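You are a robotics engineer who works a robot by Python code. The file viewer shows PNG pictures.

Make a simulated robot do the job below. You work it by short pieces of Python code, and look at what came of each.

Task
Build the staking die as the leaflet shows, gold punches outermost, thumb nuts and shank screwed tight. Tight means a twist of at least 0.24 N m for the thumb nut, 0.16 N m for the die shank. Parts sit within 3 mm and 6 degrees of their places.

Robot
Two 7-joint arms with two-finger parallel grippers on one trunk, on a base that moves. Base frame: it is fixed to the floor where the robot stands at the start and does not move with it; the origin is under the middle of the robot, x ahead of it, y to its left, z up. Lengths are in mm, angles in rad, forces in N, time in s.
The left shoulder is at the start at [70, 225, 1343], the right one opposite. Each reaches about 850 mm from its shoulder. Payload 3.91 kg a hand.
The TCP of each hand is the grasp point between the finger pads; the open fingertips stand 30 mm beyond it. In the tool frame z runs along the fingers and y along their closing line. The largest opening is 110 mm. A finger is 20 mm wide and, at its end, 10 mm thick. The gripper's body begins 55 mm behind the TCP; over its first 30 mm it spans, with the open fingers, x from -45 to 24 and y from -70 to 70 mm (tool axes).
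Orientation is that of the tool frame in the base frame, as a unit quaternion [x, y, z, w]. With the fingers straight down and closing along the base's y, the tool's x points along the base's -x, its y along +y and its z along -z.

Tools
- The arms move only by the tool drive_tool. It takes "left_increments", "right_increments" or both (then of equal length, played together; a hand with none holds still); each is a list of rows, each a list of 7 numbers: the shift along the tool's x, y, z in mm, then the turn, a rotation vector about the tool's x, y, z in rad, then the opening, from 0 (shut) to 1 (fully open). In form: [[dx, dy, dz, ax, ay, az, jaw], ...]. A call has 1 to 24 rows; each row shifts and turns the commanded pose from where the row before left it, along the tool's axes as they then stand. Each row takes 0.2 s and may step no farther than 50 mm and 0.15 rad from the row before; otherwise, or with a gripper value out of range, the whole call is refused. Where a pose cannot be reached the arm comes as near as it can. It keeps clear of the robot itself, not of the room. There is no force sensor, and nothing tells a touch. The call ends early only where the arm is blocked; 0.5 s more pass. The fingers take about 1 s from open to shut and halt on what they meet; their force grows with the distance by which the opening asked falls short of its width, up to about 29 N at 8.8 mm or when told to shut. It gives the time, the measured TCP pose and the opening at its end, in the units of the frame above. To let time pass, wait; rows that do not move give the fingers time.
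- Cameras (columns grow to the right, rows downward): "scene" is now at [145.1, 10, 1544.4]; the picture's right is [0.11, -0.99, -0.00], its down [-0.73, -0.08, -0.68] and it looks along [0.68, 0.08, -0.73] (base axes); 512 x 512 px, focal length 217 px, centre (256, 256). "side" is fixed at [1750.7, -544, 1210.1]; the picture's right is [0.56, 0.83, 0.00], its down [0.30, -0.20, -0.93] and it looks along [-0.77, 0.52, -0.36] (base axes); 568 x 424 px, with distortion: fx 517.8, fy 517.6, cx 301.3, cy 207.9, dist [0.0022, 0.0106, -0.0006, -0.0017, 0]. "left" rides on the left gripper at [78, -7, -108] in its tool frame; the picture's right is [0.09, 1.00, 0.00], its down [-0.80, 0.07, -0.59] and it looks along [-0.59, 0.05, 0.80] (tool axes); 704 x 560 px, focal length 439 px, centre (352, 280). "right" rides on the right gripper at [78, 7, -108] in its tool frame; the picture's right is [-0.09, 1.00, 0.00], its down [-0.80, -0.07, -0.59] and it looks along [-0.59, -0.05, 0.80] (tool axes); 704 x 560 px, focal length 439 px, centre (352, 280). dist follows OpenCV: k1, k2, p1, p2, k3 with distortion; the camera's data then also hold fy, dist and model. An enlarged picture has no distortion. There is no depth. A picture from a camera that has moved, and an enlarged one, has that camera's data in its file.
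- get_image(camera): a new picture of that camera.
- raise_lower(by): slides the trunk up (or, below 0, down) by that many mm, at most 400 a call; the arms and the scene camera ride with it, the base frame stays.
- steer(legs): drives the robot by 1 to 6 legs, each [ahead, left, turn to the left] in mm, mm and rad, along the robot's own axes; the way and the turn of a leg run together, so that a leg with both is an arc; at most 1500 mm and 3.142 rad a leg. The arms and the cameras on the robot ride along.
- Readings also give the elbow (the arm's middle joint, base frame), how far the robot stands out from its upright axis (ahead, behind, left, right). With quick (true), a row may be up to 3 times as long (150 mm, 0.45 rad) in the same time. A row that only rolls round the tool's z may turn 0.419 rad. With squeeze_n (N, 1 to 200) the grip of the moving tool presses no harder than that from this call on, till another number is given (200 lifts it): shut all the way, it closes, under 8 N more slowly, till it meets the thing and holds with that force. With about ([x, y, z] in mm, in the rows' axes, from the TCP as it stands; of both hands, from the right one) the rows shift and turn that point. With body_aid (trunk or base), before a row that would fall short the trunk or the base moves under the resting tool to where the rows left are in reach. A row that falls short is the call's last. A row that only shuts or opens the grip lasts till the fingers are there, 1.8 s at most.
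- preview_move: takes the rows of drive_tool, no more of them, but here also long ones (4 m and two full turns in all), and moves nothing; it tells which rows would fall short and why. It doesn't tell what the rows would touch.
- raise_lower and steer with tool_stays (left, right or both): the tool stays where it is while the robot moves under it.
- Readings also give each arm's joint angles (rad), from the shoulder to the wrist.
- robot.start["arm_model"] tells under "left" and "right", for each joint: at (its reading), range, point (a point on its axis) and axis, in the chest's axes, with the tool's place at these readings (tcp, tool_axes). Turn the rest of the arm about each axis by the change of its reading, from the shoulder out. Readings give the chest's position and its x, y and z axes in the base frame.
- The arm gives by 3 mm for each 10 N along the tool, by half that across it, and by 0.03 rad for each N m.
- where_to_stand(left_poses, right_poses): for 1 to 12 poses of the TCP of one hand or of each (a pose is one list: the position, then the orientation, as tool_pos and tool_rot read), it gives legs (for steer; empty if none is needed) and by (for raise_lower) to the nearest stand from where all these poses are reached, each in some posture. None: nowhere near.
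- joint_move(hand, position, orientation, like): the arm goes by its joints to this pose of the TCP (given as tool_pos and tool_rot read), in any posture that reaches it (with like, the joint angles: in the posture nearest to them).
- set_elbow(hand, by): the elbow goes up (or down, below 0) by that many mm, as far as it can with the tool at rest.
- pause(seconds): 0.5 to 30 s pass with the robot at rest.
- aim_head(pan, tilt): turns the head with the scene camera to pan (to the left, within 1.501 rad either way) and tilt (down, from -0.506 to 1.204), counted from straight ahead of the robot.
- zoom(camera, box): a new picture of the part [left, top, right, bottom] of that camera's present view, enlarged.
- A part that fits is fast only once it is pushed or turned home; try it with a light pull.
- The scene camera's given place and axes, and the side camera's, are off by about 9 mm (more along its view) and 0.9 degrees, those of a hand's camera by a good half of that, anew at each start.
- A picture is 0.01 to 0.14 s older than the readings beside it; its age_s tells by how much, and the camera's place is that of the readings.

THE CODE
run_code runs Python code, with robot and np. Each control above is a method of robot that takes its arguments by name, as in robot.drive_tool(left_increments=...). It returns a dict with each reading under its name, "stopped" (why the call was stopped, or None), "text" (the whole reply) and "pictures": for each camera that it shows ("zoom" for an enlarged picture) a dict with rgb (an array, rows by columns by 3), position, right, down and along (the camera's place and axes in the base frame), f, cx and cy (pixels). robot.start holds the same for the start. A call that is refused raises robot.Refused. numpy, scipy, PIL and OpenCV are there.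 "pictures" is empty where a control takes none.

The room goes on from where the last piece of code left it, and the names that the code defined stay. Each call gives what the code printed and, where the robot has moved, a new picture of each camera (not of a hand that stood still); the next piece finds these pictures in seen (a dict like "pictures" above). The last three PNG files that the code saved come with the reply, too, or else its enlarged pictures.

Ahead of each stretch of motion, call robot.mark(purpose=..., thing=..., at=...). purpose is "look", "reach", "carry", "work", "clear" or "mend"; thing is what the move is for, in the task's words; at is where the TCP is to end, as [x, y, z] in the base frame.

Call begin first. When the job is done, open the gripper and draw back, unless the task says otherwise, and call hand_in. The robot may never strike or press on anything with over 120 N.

Request:
begin()

```text
The code runs in /workdir/runs/start0.
clock: 0.0
left_tool_pos: [539.0, 225.2, 1032.6]
left_tool_rot: [0.0, 1.0, 0.0, -0.001]
left_gripper_width: 110.1
left_joint angles: [1.559, 0.696, -1.696, 1.445, -1.436, 0.007, 2.32]
left_elbow: [311.5, 402.0, 1337.3]
right_tool_pos: [412.8, -162.3, 1034.0]
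right_tool_rot: [0.0, 1.0, 0.0, -0.001]
right_gripper_width: 109.9
right_joint angles: [1.534, 0.782, -1.676, 1.995, -1.463, -0.08, 2.78]
right_elbow: [295.1, -423.1, 1330.1]
trunk travel left (down, up): [-838.0, 102.0]
robot x, y, heading: [-1.4, 4.6, 0.002]
stands out: [593.0, 265.0, 474.0, 489.0]
chest position: [6.5, 0.3, 1343.0]
chest axes: [[1.0, 0.0, -0.0045], [0.0, 1.0, -0.0001], [0.0045, 0.0001, 1.0]]
head pan, tilt: [0.11, 0.815]
at 0 s; pictures: scene, right, left, side
```

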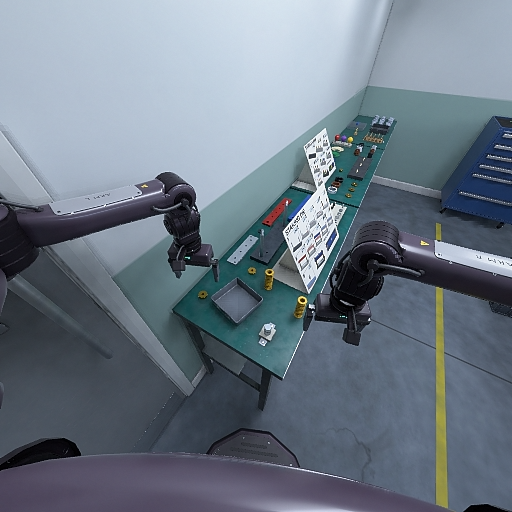

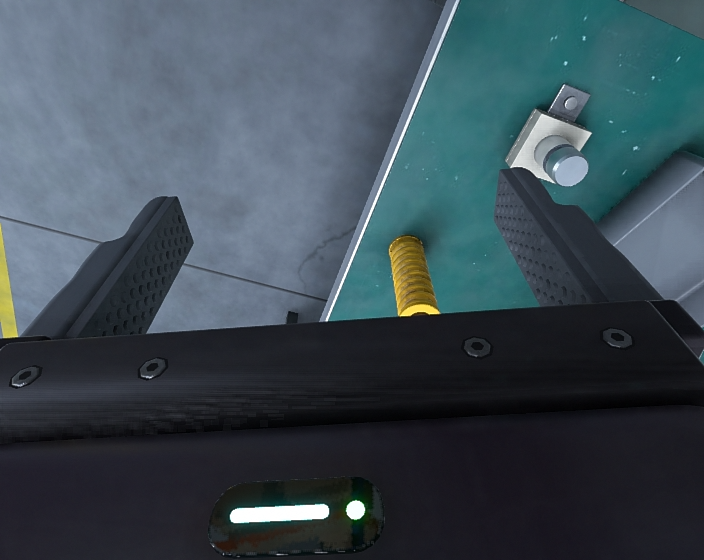

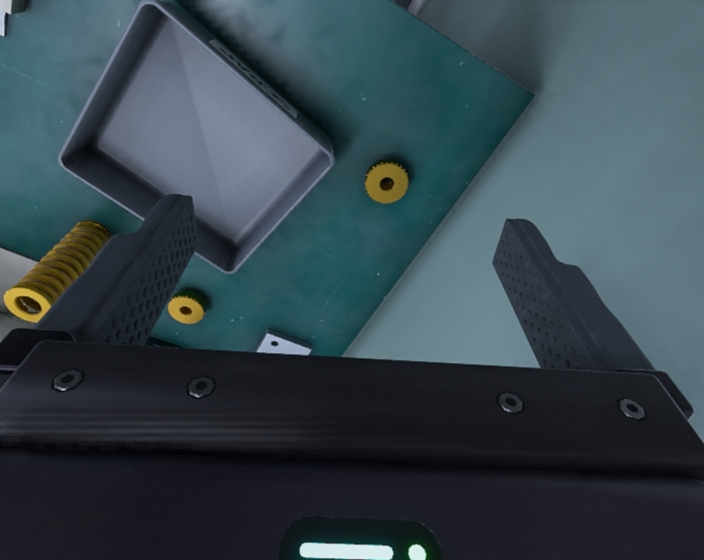

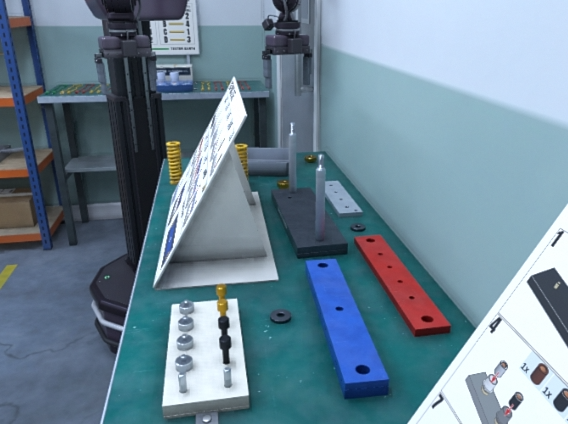

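```python
import numpy as np
from PIL import Image
print(robot.start.keys())
print(robot.start['arm_model'])
def save(p,name,scale=1):
    im=Image.fromarray(p['rgb'] if isinstance(p,dict) else p)
    if scale!=1: im=im.resize((int(im.width*scale),int(im.height*scale)),Image.LANCZOS)
    im.save(name)
r=robot.zoom(camera='scene',box=[270,185,370,295]); z1=r['pictures']['zoom']; print(z1['rgb'].shape,{k:v for k,v in z1.items() if k!='rgb'})
save(z1,'z1.png')
r=robot.zoom(camera='scene',box=[170,185,370,385]); z2=r['pictures']['zoom']; save(z2,'z2.png')
r=robot.zoom(camera='side',box=[140,110,470,424]); z3=r['pictures']['zoom']; save(z3,'z3.png')
```

```text
dict_keys(['stopped', 'text', 'clock', 'left_tool_pos', 'left_tool_rot', 'left_gripper_width', 'left_joint angles', 'left_elbow', 'right_tool_pos', 'right_tool_rot', 'right_gripper_width', 'right_joint angles', 'right_elbow', 'trunk travel left (down, up)', 'robot x, y, heading', 'stands out', 'chest position', 'chest axes', 'head pan, tilt', 'pictures', 'arm_model'])
{'left': {'at': [1.55928, 0.69726, -1.69594, 1.44478, -1.43588, 0.00628, 2.31954], 'range': [[-1.15192, 2.96706], [-0.40143, 2.56563], [-2.56563, 2.56563], [0.03491, 2.51327], [-1.46608, 1.46608], [-2.00713, 2.00713], [-3.00197, 3.00197]], 'point': [[63.9, 154.8, 0.5], [63.9, 224.8, 0.5], [132.9, 282.6, 0.0], [306.6, 402.2, -3.6], [527.6, 224.8, -40.2], [528.5, 225.2, -115.2], [528.9, 225.1, -170.2]], 'axis': [[0.0, -1.0, -0.0001], [0.007, -0.0001, 1.0], [-0.7666, -0.6421, 0.0053], [-0.0871, 0.0958, -0.9916], [-0.6806, -0.7326, -0.011], [-0.7326, 0.6806, -0.0056], [-0.0074, 0.0003, 1.0]], 'slides': [False, False, False, False, False, False, False], 'tcp': [529.9, 225.1, -305.2], 'tool_axes': [[-1.0, -0.0002, -0.0074], [-0.0002, 1.0, -0.0003], [0.0074, -0.0003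, -1.0]]}, 'right': {'at': [1.53345, 0.78191, -1.67464, 1.99421, -1.46206, -0.08063, 2.78066], 'range': [[-1.15192, 2.96706], [-0.40143, 2.56563], [-2.56563, 2.56563], [0.03491, 2.51327], [-1.46608, 1.46608], [-2.00713, 2.00713], [-3.00197, 3.00197]], 'point': [[63.9, -155.2, 0.5], [63.9, -225.2, 0.5], [127.8, -288.6, -1.6], [290.6, -422.5, -9.1], [407.4, -163.6, -40.7], [402.3, -161.5, -115.5], [402.7, -161.5, -170.5]], 'axis': [[0.0, -1.0, -0.0001], [-0.0328, 0.0001, -0.9995], [0.7092, -0.7046, -0.0233], [0.1056, 0.0735, 0.9917], [0.933, -0.3524, -0.0733], [0.3535, 0.9354, 0.0025], [0.0078, -0.0003, -1.0]], 'slides': [False, False, False, False, False, False, False], 'tcp': [403.8, -161.6, -305.5], 'tool_axes': [[-1.0, 0.0004, -0.0078], [0.0004, 1.0, -0.0003], [0.0078, -0.0003, -1.0]]}}
(512, 512, 3) {'position': array([ 145.1,   10. , 1544.4]), 'right': array([ 1.099e-01, -9.939e-01, -4.000e-04]), 'down': array([-0.727 , -0.0801, -0.6819]), 'along': array([ 0.6777,  0.0752, -0.7314]), 'f': 1008.4, 'cx': -41.9, 'cy': 330.5, 'age_s': 0.021}
at 0 s; pictures: z1.png, z2.png, z3.png
```

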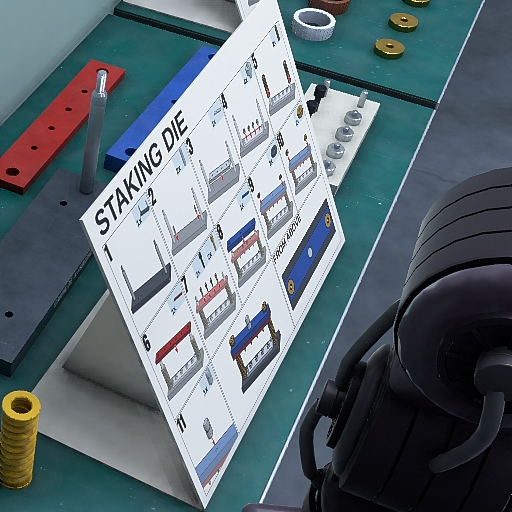

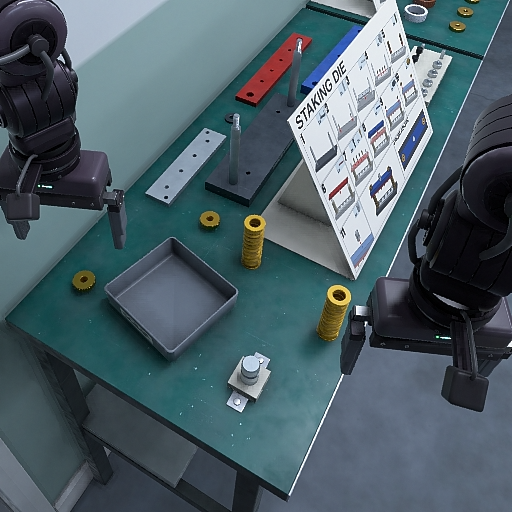

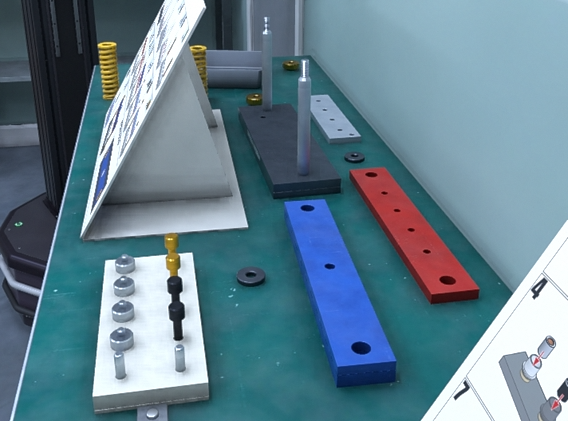

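```python
import cv2
def zoom(cam,box):
    return robot.zoom(camera=cam,box=box)['pictures']['zoom']
za=zoom('scene',[280,183,360,263]); zb=zoom('scene',[280,225,360,305])
save(za,'z1.png',2); save(zb,'z2.png',2)
src=np.float32([[80,219],[277,-12],[344,236],[205,506]])
W,H=1400,1000
M=cv2.getPerspectiveTransform(src,np.float32([[0,0],[W,0],[W,H],[0,H]]))
save(cv2.warpPerspective(z1['rgb'],M,(W,H),flags=cv2.INTER_CUBIC),'z3.png')
```

```text
at 0 s; pictures: z1.png, z2.png, z3.png
```

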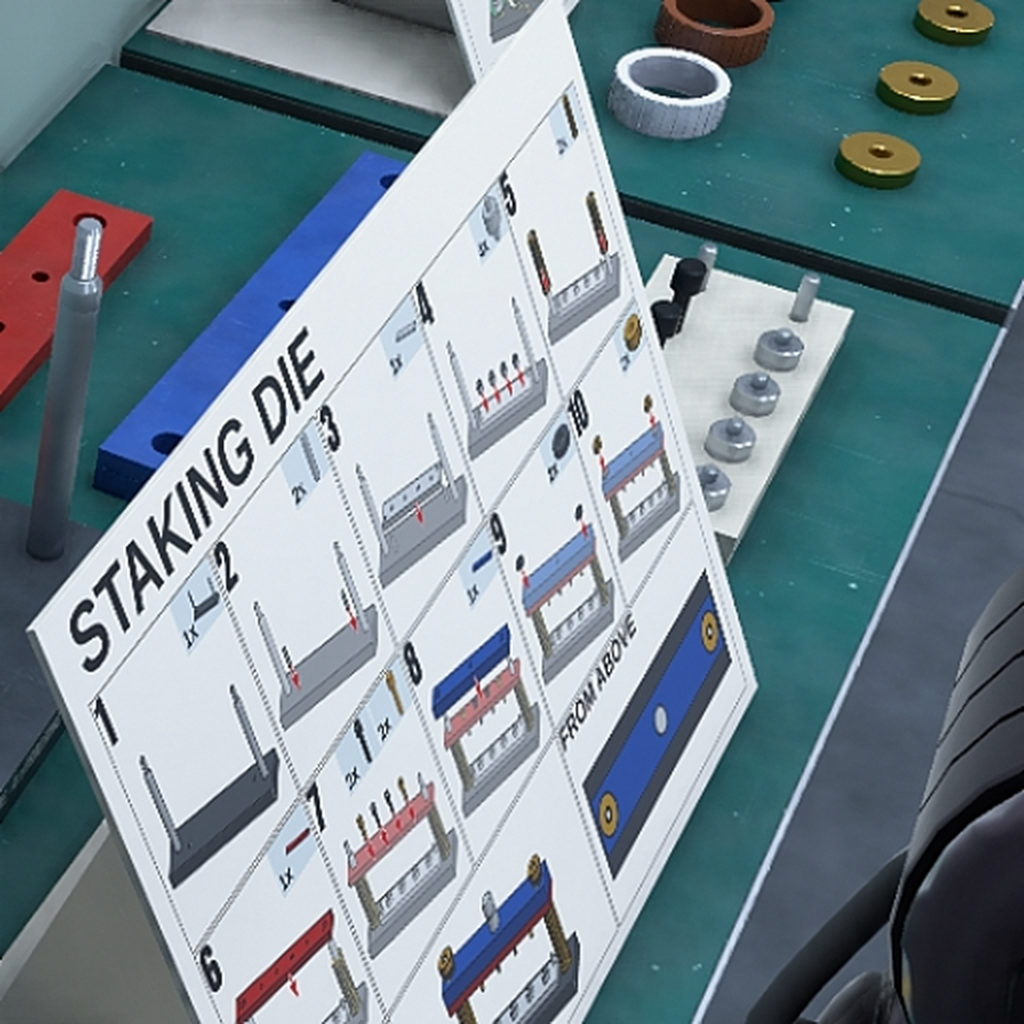

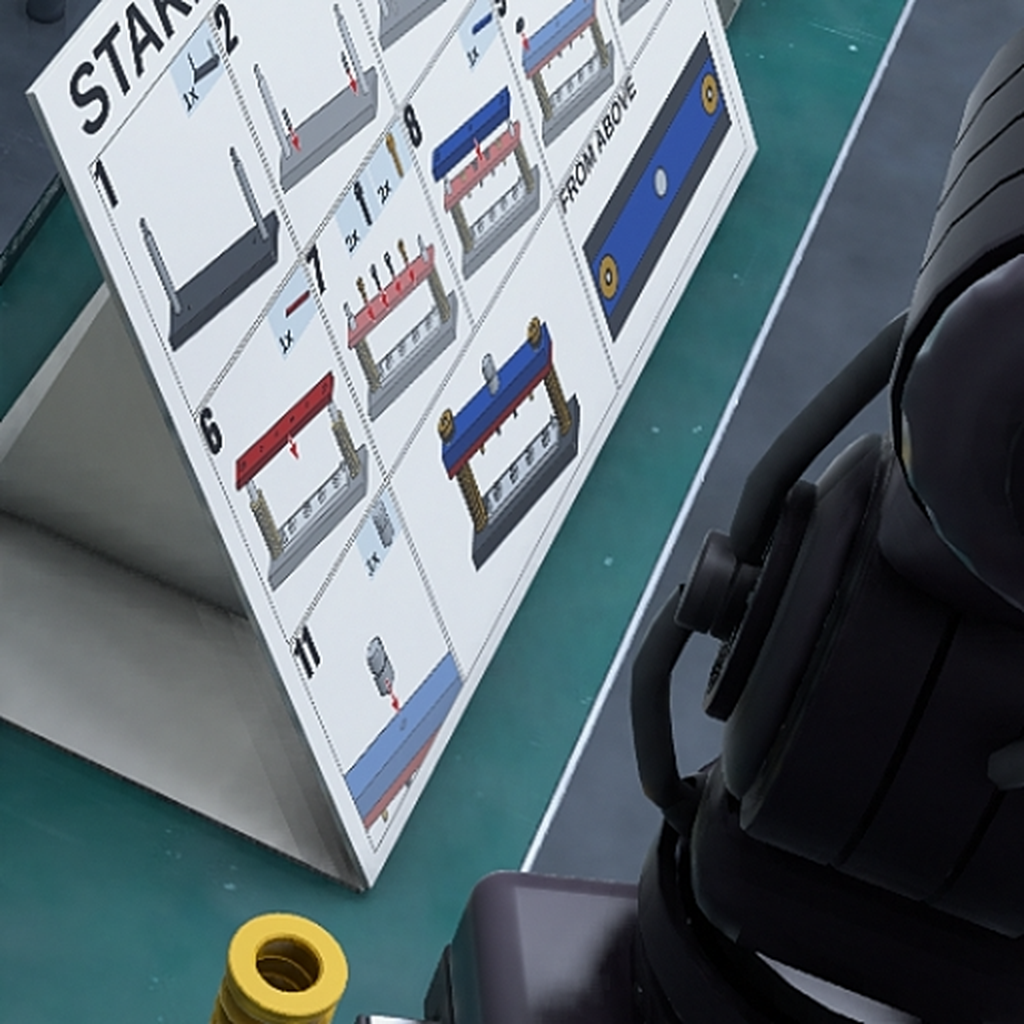

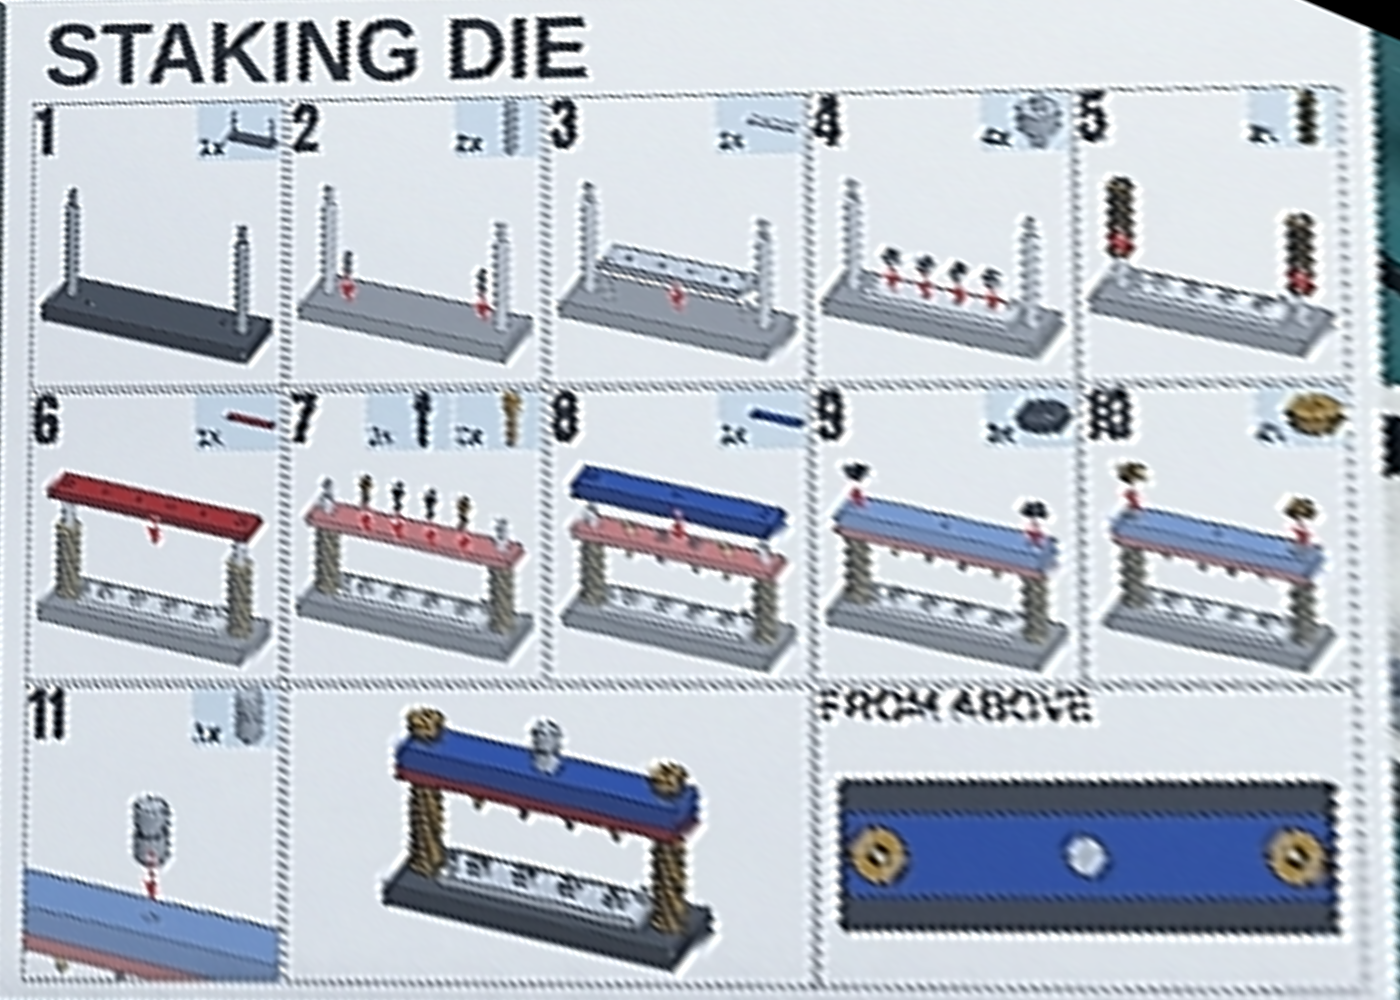

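```python
from scipy.spatial.transform import Rotation as Rot
from scipy.optimize import least_squares
np.set_printoptions(precision=2,suppress=True,linewidth=160)
def ray(p,u,v):
    d=p['along']+p['right']*(u-p['cx'])/p['f']+p['down']*(v-p['cy'])/p['f']
    return np.array(p['position'],float),d/np.linalg.norm(d)
def onz(p,u,v,z):
    o,d=ray(p,u,v); return o+d*(z-o[2])/d[2]
def proj(p,X):
    X=np.asarray(X,float)-p['position']
    w=X@p['along']
    return np.stack([p['cx']+p['f']*(X@p['right'])/w,p['cy']+p['f']*(X@p['down'])/w],-1)
def tri(*obs):
    A=np.zeros((3,3));b=np.zeros(3);rs=[]
    for p,u,v in obs:
        o,d=ray(p,u,v);P=np.eye(3)-np.outer(d,d);A+=P;b+=P@o;rs.append((P,o))
    X=np.linalg.solve(A,b)
    return X,np.array([np.linalg.norm(P@(X-o)) for P,o in rs])
s1=zoom('side',[260,115,380,265]); save(s1,'z1.png',2)
s2=zoom('side',[150,270,310,424]); save(s2,'z2.png',2)
s3=zoom('side',[295,215,465,405]); save(s3,'z3.png',2)
print(s1['rgb'].shape,s2['rgb'].shape,s3['rgb'].shape)
print({k:(v if k!='rgb' else 0) for k,v in robot.start['pictures']['side'].items()})
```

```text
(421, 568, 3) (421, 568, 3) (421, 568, 3)
{'position': array([1750.7, -544. , 1210.1]), 'right': array([0.56, 0.83, 0.  ]), 'down': array([ 0.3 , -0.2 , -0.93]), 'along': array([-0.77,  0.52, -0.36]), 'f': 517.8, 'cx': 301.3, 'cy': 207.9, 'fy': 517.6, 'dist': array([ 0.  ,  0.01, -0.  , -0.  ,  0.  ]), 'model': 'radial', 'age_s': 0.059, 'rgb': 0}
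at 0 s; pictures: z1.png, z2.png, z3.png
```

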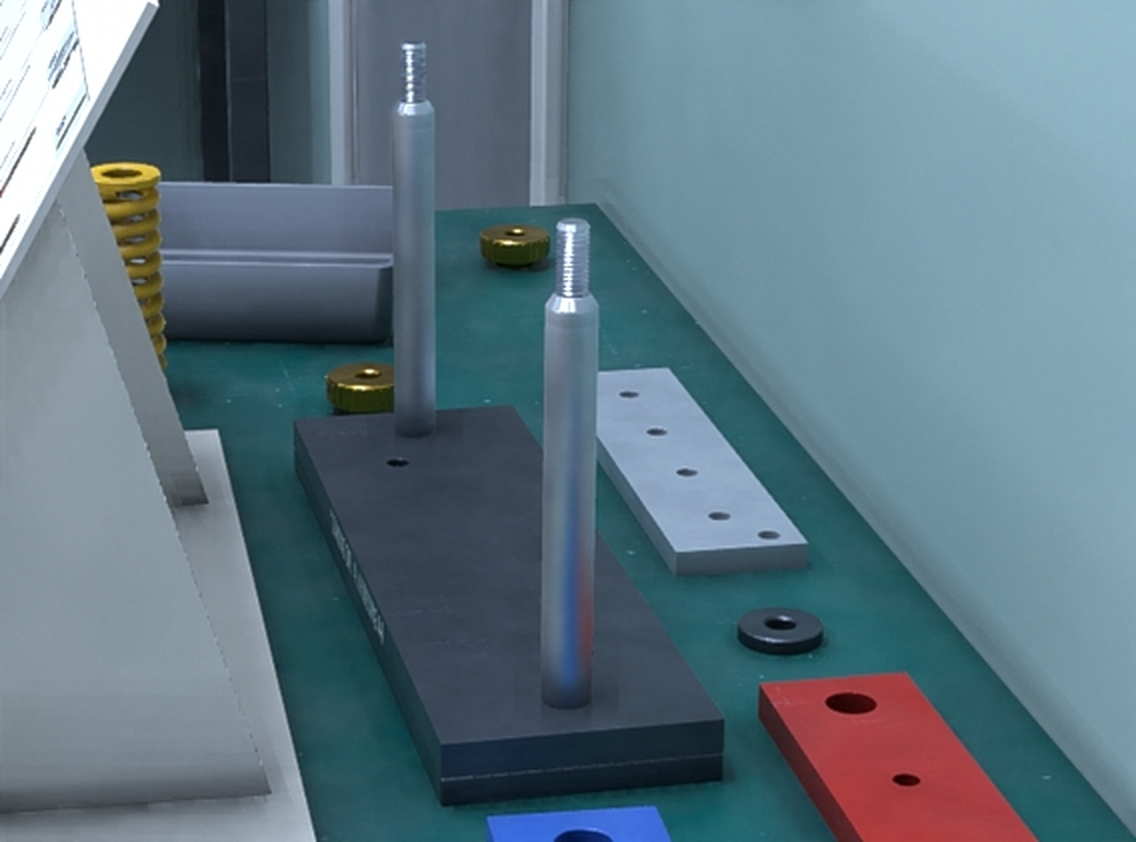

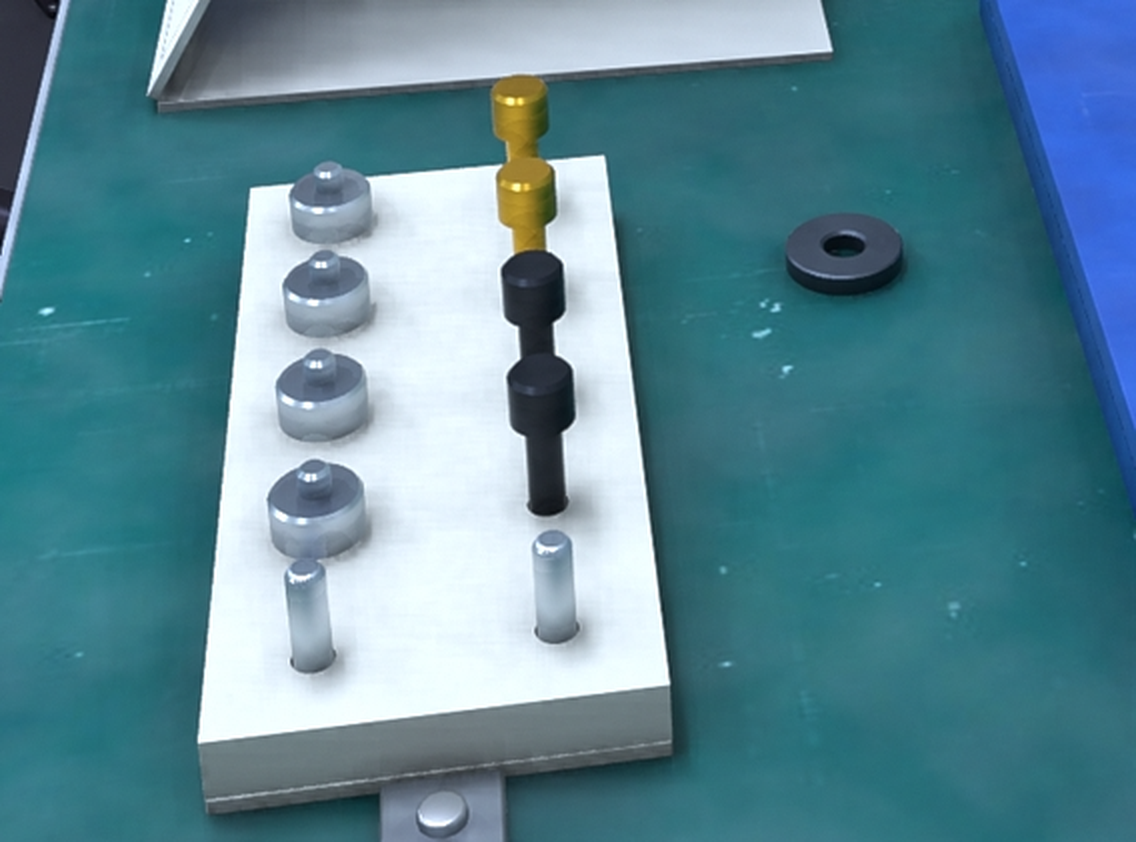

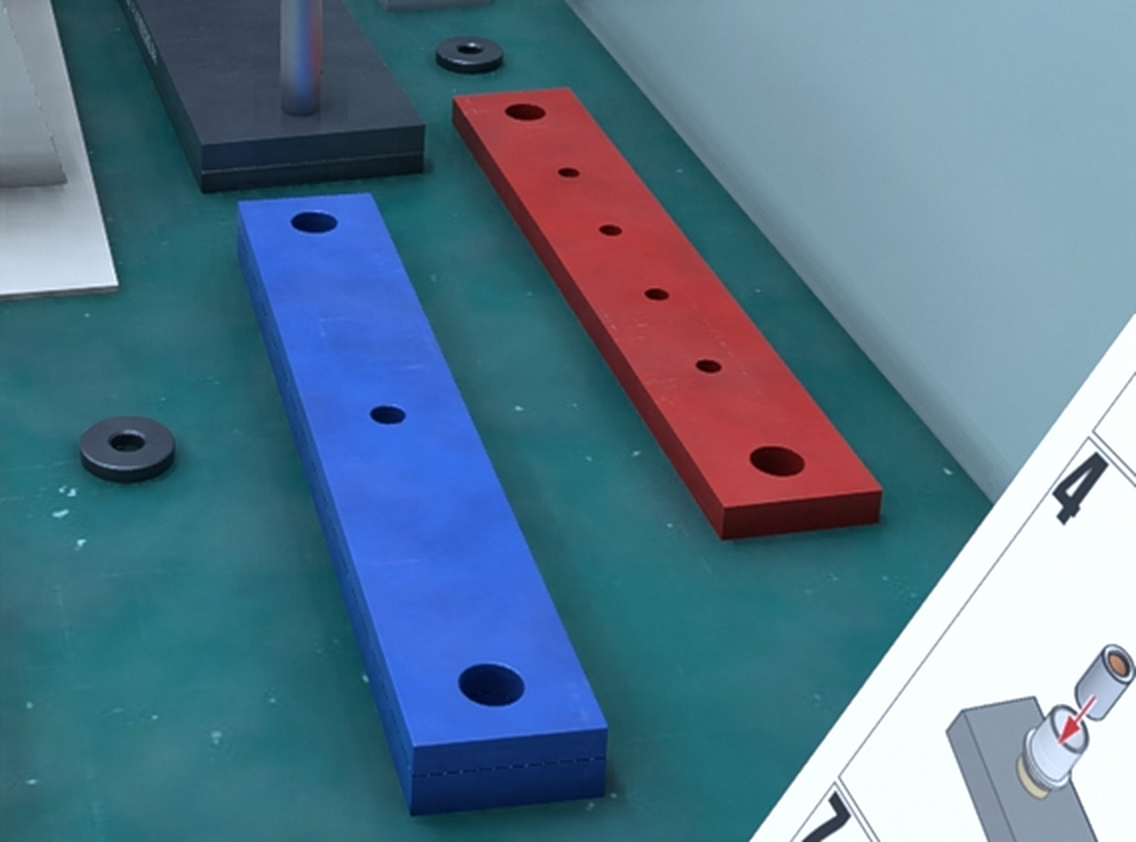

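```python
c1=zoom('scene',[220,190,305,285]); save(c1,'z1.png',2)
c2=zoom('scene',[190,262,280,352]); save(c2,'z2.png',2)
c3=zoom('scene',[245,270,330,355]); save(c3,'z3.png',2)
print(c1['rgb'].shape,c2['rgb'].shape,c3['rgb'].shape)
```

```text
(512, 512, 3) (512, 512, 3) (512, 512, 3)
at 0 s; pictures: z1.png, z2.png, z3.png
```

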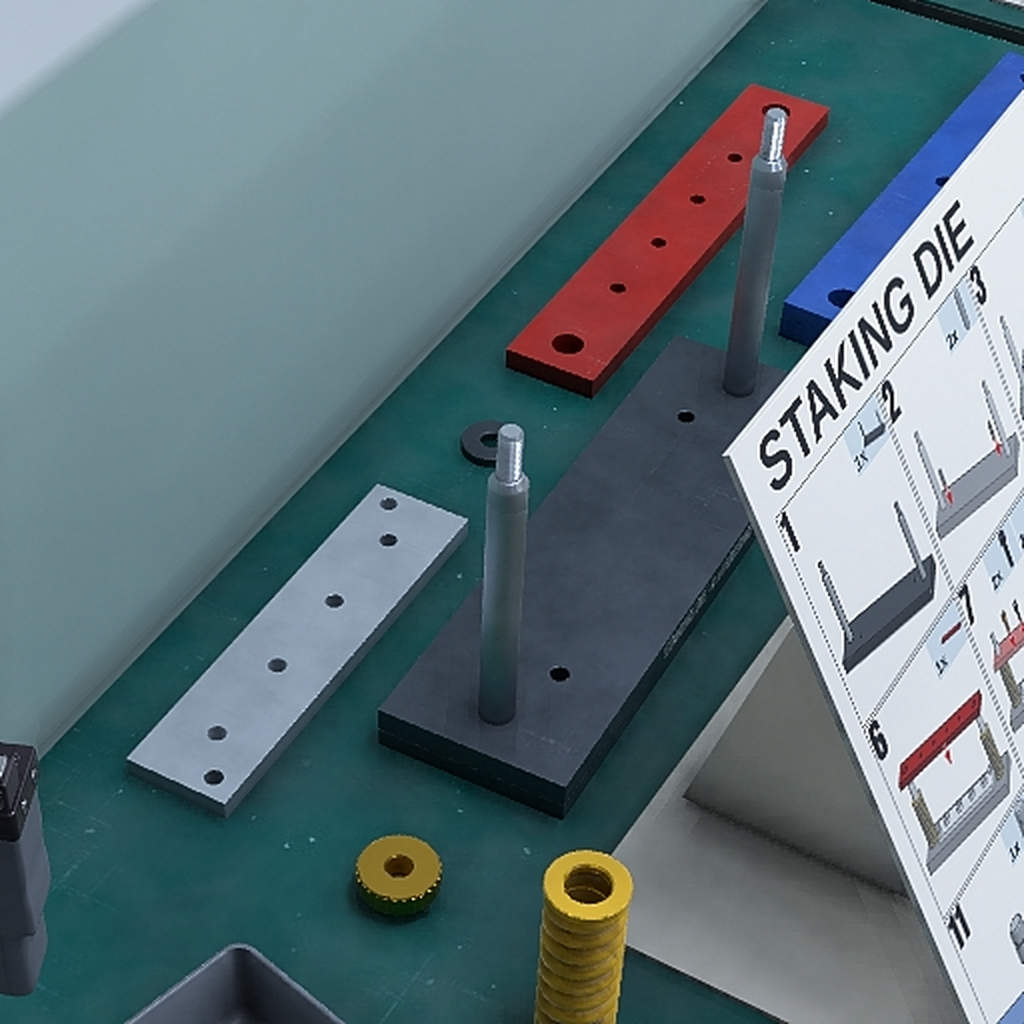

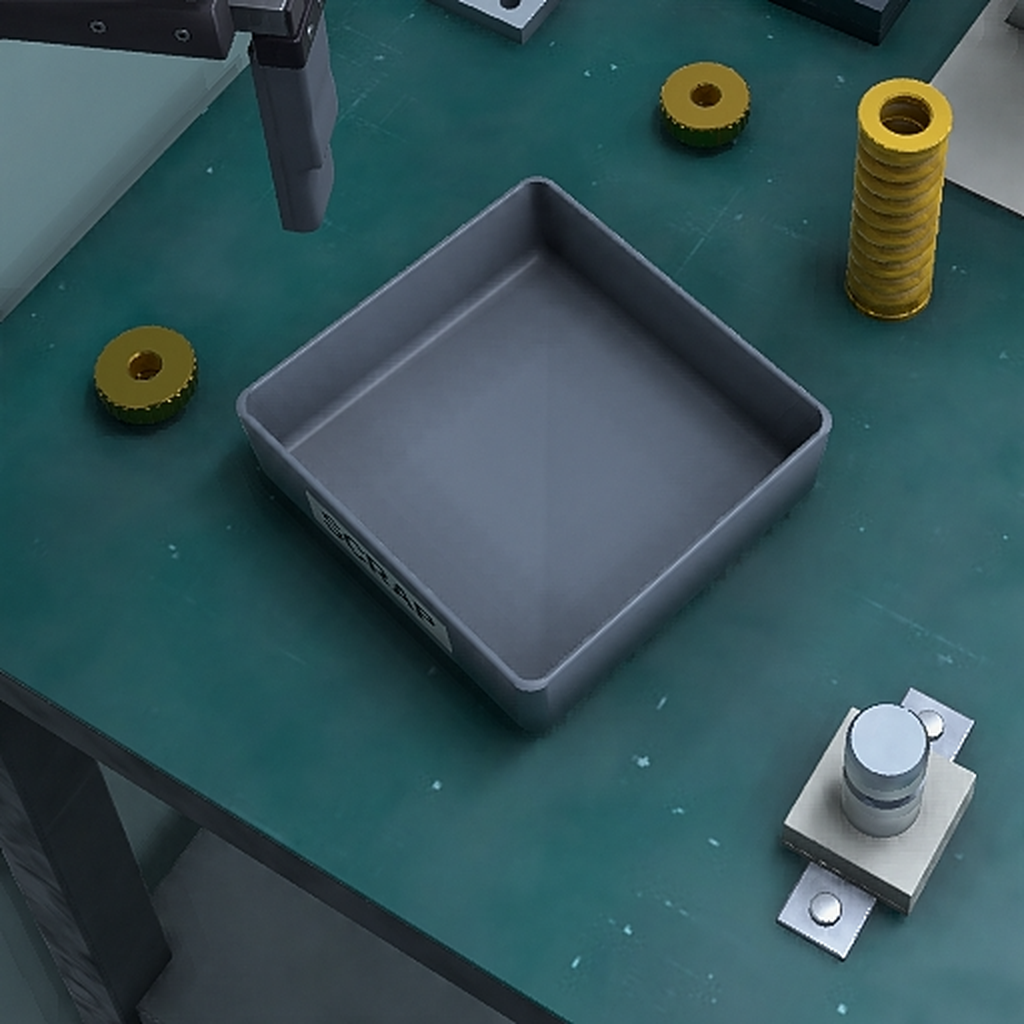

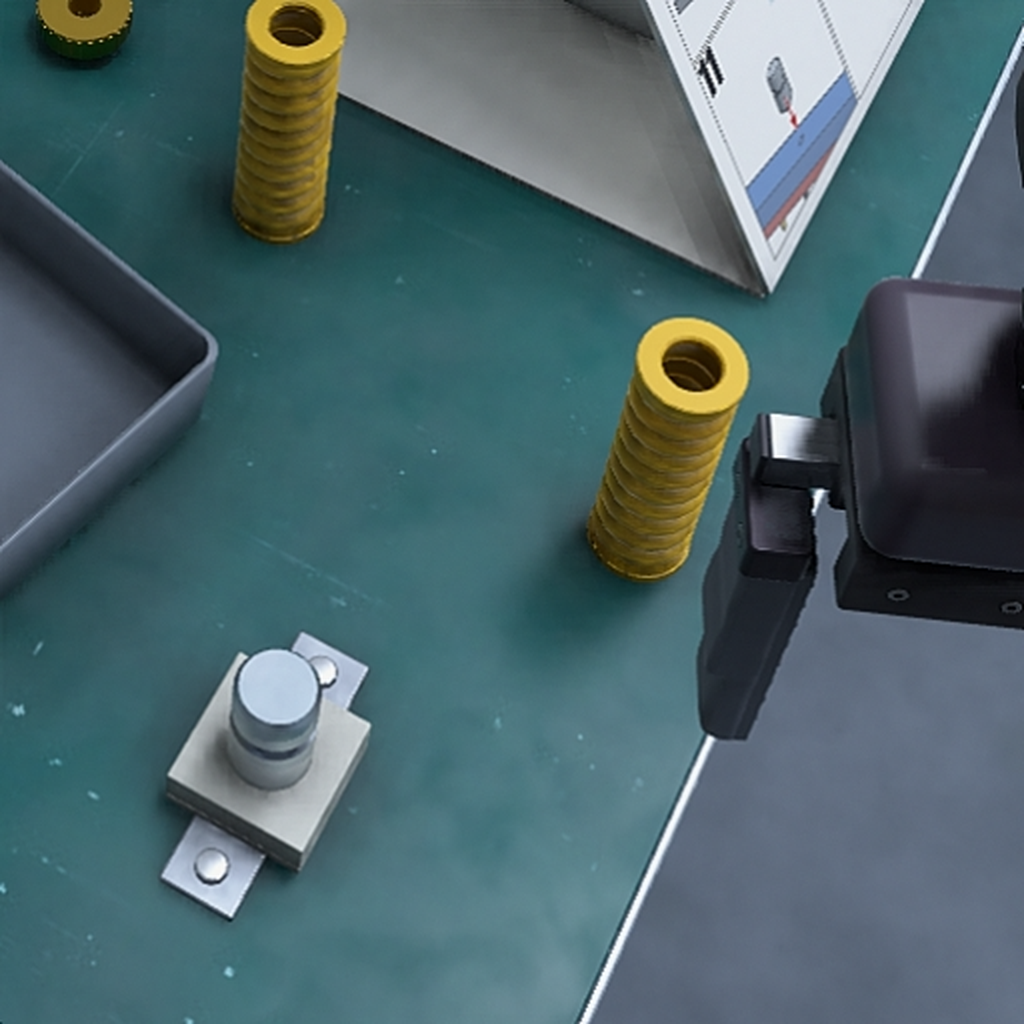

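```python
pairs={
'postA_top':((c1,511,432),(s1,413,45)),
'postB_top':((c1,776,115),(s1,573,224)),
'dowelholeA':((c1,560,674),(s1,398,463)),
'base_cAf':((c1,567,789),(s1,294,421)),
'base_cAb':((c1,378,710),(s1,514,406)),
'base_cBb':((c1,678,336),(s1,723,719)),
'die_h1':((c1,217,733),(s1,629,394)),
'die_h2':((c1,277,665),(s1,657,432)),
'die_h3':((c1,334,600),(s1,687,472)),
'die_h4':((c1,388,540),(s1,719,516)),
'die_d2':((c1,388,504),(s1,768,535)),
'red_H1':((c1,568,343),(s3,525,112)),
'red_h1':((c1,618,288),(s3,568,172)),
'red_h2':((c1,658,242),(s3,610,230)),
'red_h3':((c1,697,199),(s3,657,294)),
'red_h4':((c1,735,157),(s3,708,366)),
'red_H2':((c1,776,110),(s3,777,461)),
'nut1':((c1,398,866),(s1,370,373)),
'nut2':((c2,145,365),(s1,515,233)),
'spring1':((c2,905,115),(s1,125,173)),
'washer1':((c1,490,440),(s1,780,624)),
}
P0={}
for k,v in pairs.items():
    X,e=tri(*[(p,u/2,w/2) for p,u,w in v]);P0[k]=X;print(k,X,e)
d=P0['postB_top']-P0['postA_top'];print(np.linalg.norm(d),np.degrees(np.arctan2(d[1],d[0])))
```

```text
postA_top [819.13  60.53 976.13] [2.53 2.53]
postB_top [1052.96  -35.03  971.82] [3.85 3.85]
dowelholeA [845.53  36.97 818.63] [0.61 0.61]
base_cAf [779.82  28.96 818.88] [0.4 0.4]
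base_cAb [815.99 112.78 819.09] [1.25 1.25]
base_cBb [1095.05   -2.41  813.3 ] [2.71 2.71]
die_h1 [805.16 181.03 808.32] [1.31 1.31]
die_h2 [849.08 162.24 807.36] [1.47 1.47]
die_h3 [893.09 143.32 806.79] [1.63 1.63]
die_h4 [936.74 124.44 805.68] [1.9 1.9]
die_d2 [962.16 127.74 805.21] [2.04 2.04]
red_H1 [1094.79   52.64  804.39] [2.6 2.6]
red_h1 [1145.73   30.36  803.09] [2.95 2.95]
red_h2 [1190.16   11.47  801.98] [2.97 2.97]
red_h3 [1234.54   -7.59  800.7 ] [3.42 3.42]
red_h4 [1279.24  -27.25  799.63] [3.58 3.58]
red_H2 [1331.61  -49.56  798.35] [3.68 3.68]
nut1 [734.89  93.88 815.16] [0.75 0.75]
nut2 [591.91 271.29 817.64] [0.47 0.47]
spring1 [664.37  16.14 900.51] [0.29 0.29]
washer1 [1020.59   84.97  799.31] [2.15 2.15]
252.63730693489788 -22.227123396674397
at 0 s; pictures: none, as the robot has not moved
```

```python
th=np.radians(-22.7); U=np.array([np.cos(th),np.sin(th),0]); V=np.array([-np.sin(th),np.cos(th),0])
def B(X): return np.array([X@U,X@V,X[2]])
for k,X in P0.items(): print(k,B(X))
S0=robot.start['pictures']['scene'];D0=robot.start['pictures']['side']
print('bench corners',B(onz(S0,283,380,800)),B(onz(S0,173,310,803)))
print('front edge',B(onz(c3,580/2,1020/2,800)),B(onz(c3,1020/2,40/2,800)))
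print('spring2',B(onz(c3,692/2,365/2,900)),B(onz(c3,640/2,535/2,800)))
print('shank',B(onz(c3,278/2,686/2,860)),B(onz(c3,270/2,757/2,820)))
print('leaflet top',B(tri((c1,728/2,455/2),(D0,246,116))[0]),tri((c1,728/2,455/2),(D0,246,116))[1])
print('leaflet top2',B(tri((S0,324,184),(D0,234,77))[0]),tri((S0,324,184),(D0,234,77))[1])
print('leaflet foot',B(onz(c3,768/2,292/2,802)),B(onz(s2,155/2,100/2,795)),B(onz(s2,832/2,55/2,795)))
for n,(u,v,z) in dict(dow1=(313,660,810),dow2=(557,630,810),an4=(315,530,810),an1=(330,220,810),pu4=(548,505,810),w2=(845,243,795),rackc=(198,742,810),rackc2=(670,686,810),rackc3=(250,188,810)).items(): print(n,B(onz(s2,u/2,v/2,z)))
for n,(u,v,z) in dict(bH1=(313,222,810),bH2=(491,685,805),bh=(388,414,808)).items(): print(n,B(onz(s3,u/2,v/2,z)))
print('tray',[B(onz(c2,u/2,v/2,845)) for u,v in [(240,408),(537,180),(830,420),(528,688)]])
print('hands',B(np.array(robot.start['left_tool_pos'])),B(np.array(robot.start['right_tool_pos'])))
wide=zoom('scene',[200,80,512,392]);save(wide,'z1.png',2)
```

```text
postA_top [732.32 371.95 976.13]
postB_top [984.91 374.03 971.82]
dowelholeA [765.77 360.41 818.63]
base_cAf [708.24 327.65 818.88]
base_cAb [709.26 418.94 819.09]
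base_cBb [1011.16  420.37  813.3 ]
die_h1 [672.93 477.72 808.32]
die_h2 [720.7  477.34 807.36]
die_h3 [768.6  476.87 806.79]
die_h4 [816.16 476.29 805.68]
die_d2 [838.34 489.15 805.21]
red_H1 [989.67 471.05 804.39]
red_h1 [1045.27  470.15  803.09]
red_h2 [1093.54  469.87  801.98]
red_h3 [1141.84  469.41  800.7 ]
red_h4 [1190.66  468.53  799.63]
red_H2 [1247.59  468.16  798.35]
nut1 [641.74 370.21 815.16]
nut2 [441.37 478.69 817.64]
spring1 [606.68 271.27 900.51]
washer1 [908.74 472.24 799.31]
bench corners [322.68  77.81 800.  ] [336.37 540.41 803.  ]
front edge [407.14  79.19 800.  ] [802.33  70.16 800.  ]
spring2 [551.25 117.75 900.  ] [551.26 118.35 800.  ]
shank [426.57 184.3  860.  ] [423.86 183.68 820.  ]
leaflet top [731.85 278.76 998.14] [4.68 4.68]
leaflet top2 [ 975.43  226.84 1103.72] [9.07 9.07]
leaflet foot [654.08 113.53 802.  ] [1073.47   87.81  795.  ] [1085.94  284.5   795.  ]
dow1 [1341.28  136.63  810.  ]
dow2 [1342.06  186.24  810.  ]
an4 [1299.31  136.62  810.  ]
an1 [1173.14  139.2   810.  ]
pu4 [1300.75  187.06  810.  ]
w2 [1187.11  271.92  795.  ]
rackc [1360.75  114.66  810.  ]
rackc2 [1363.33  207.52  810.  ]
rackc3 [1153.11  118.38  810.  ]
bH1 [1077.17  360.45  810.  ]
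bH2 [1340.25  346.55  805.  ]
bh [1208.44  353.72  808.  ]
tray [array([431.49, 424.8 , 845.  ]), array([558.07, 389.67, 845.  ]), array([521.49, 253.03, 845.  ]), array([394.74, 289.25, 845.  ])]
hands [ 410.34  415.76 1032.6 ] [ 443.46    9.57 1034.  ]
at 0 s; pictures: z1.png
```

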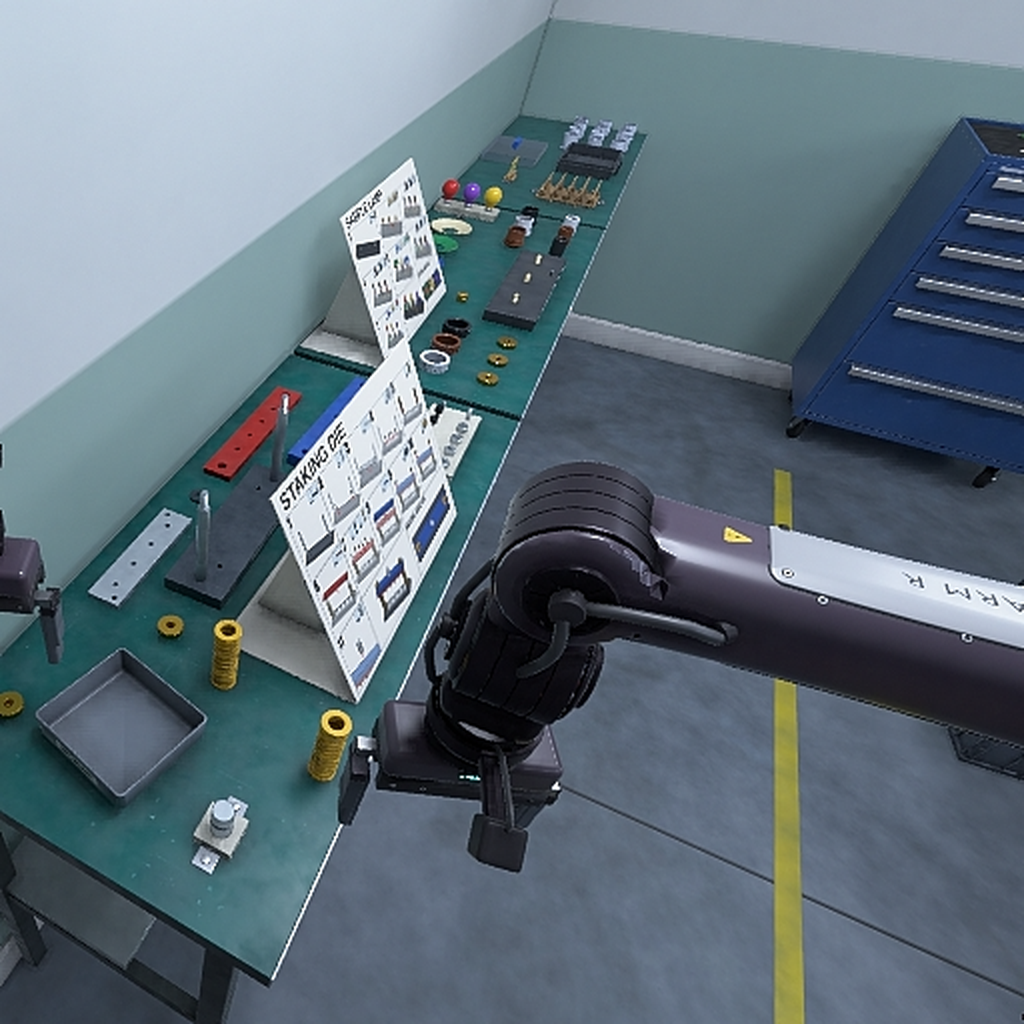

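```python
for a,b in [((c1,728/2,455/2),(D0,234,77)),((S0,324,184),(D0,246,116))]:
    X,e=tri(a,b);print('leaflet top',B(X),e)
d1=zoom('side',[40,150,220,400]);save(d1,'z1.png',2)
d2=zoom('scene',[165,320,325,480]);save(d2,'z2.png',2)
d3=zoom('side',[60,0,340,200]);save(d3,'z3.png',2)
def quat_down(yaw):
    # tool x horizontal at angle yaw (base), z down
    x=np.array([np.cos(yaw),np.sin(yaw),0]);z=np.array([0,0,-1.]);y=np.cross(z,x)
    return Rot.from_matrix(np.c_[x,y,z]).as_quat()
def W(u,v,z): return u*U+v*V+np.array([0,0,z])
def pose(u,v,z,yaw): return list(W(u,v,z))+list(quat_down(th+np.radians(yaw)))
r=robot.where_to_stand(right_poses=[pose(1341,137,840,-90),pose(766,360,850,-90),pose(951,386,850,-90),pose(1118,470,825,0)],left_poses=[pose(745,477,825,180)])
print(r['text'])
```

```text
leaflet top [ 657.29  257.2  1067.92] [1.23 1.23]
leaflet top [1059.21  238.94 1058.37] [5.7 5.7]
legs: [[675.0, -225.0, 0.0], [0.0, 0.0, 1.047]]
by: 0.0
at 0 s; pictures: scene, side, z1.png, z2.png, z3.png
```

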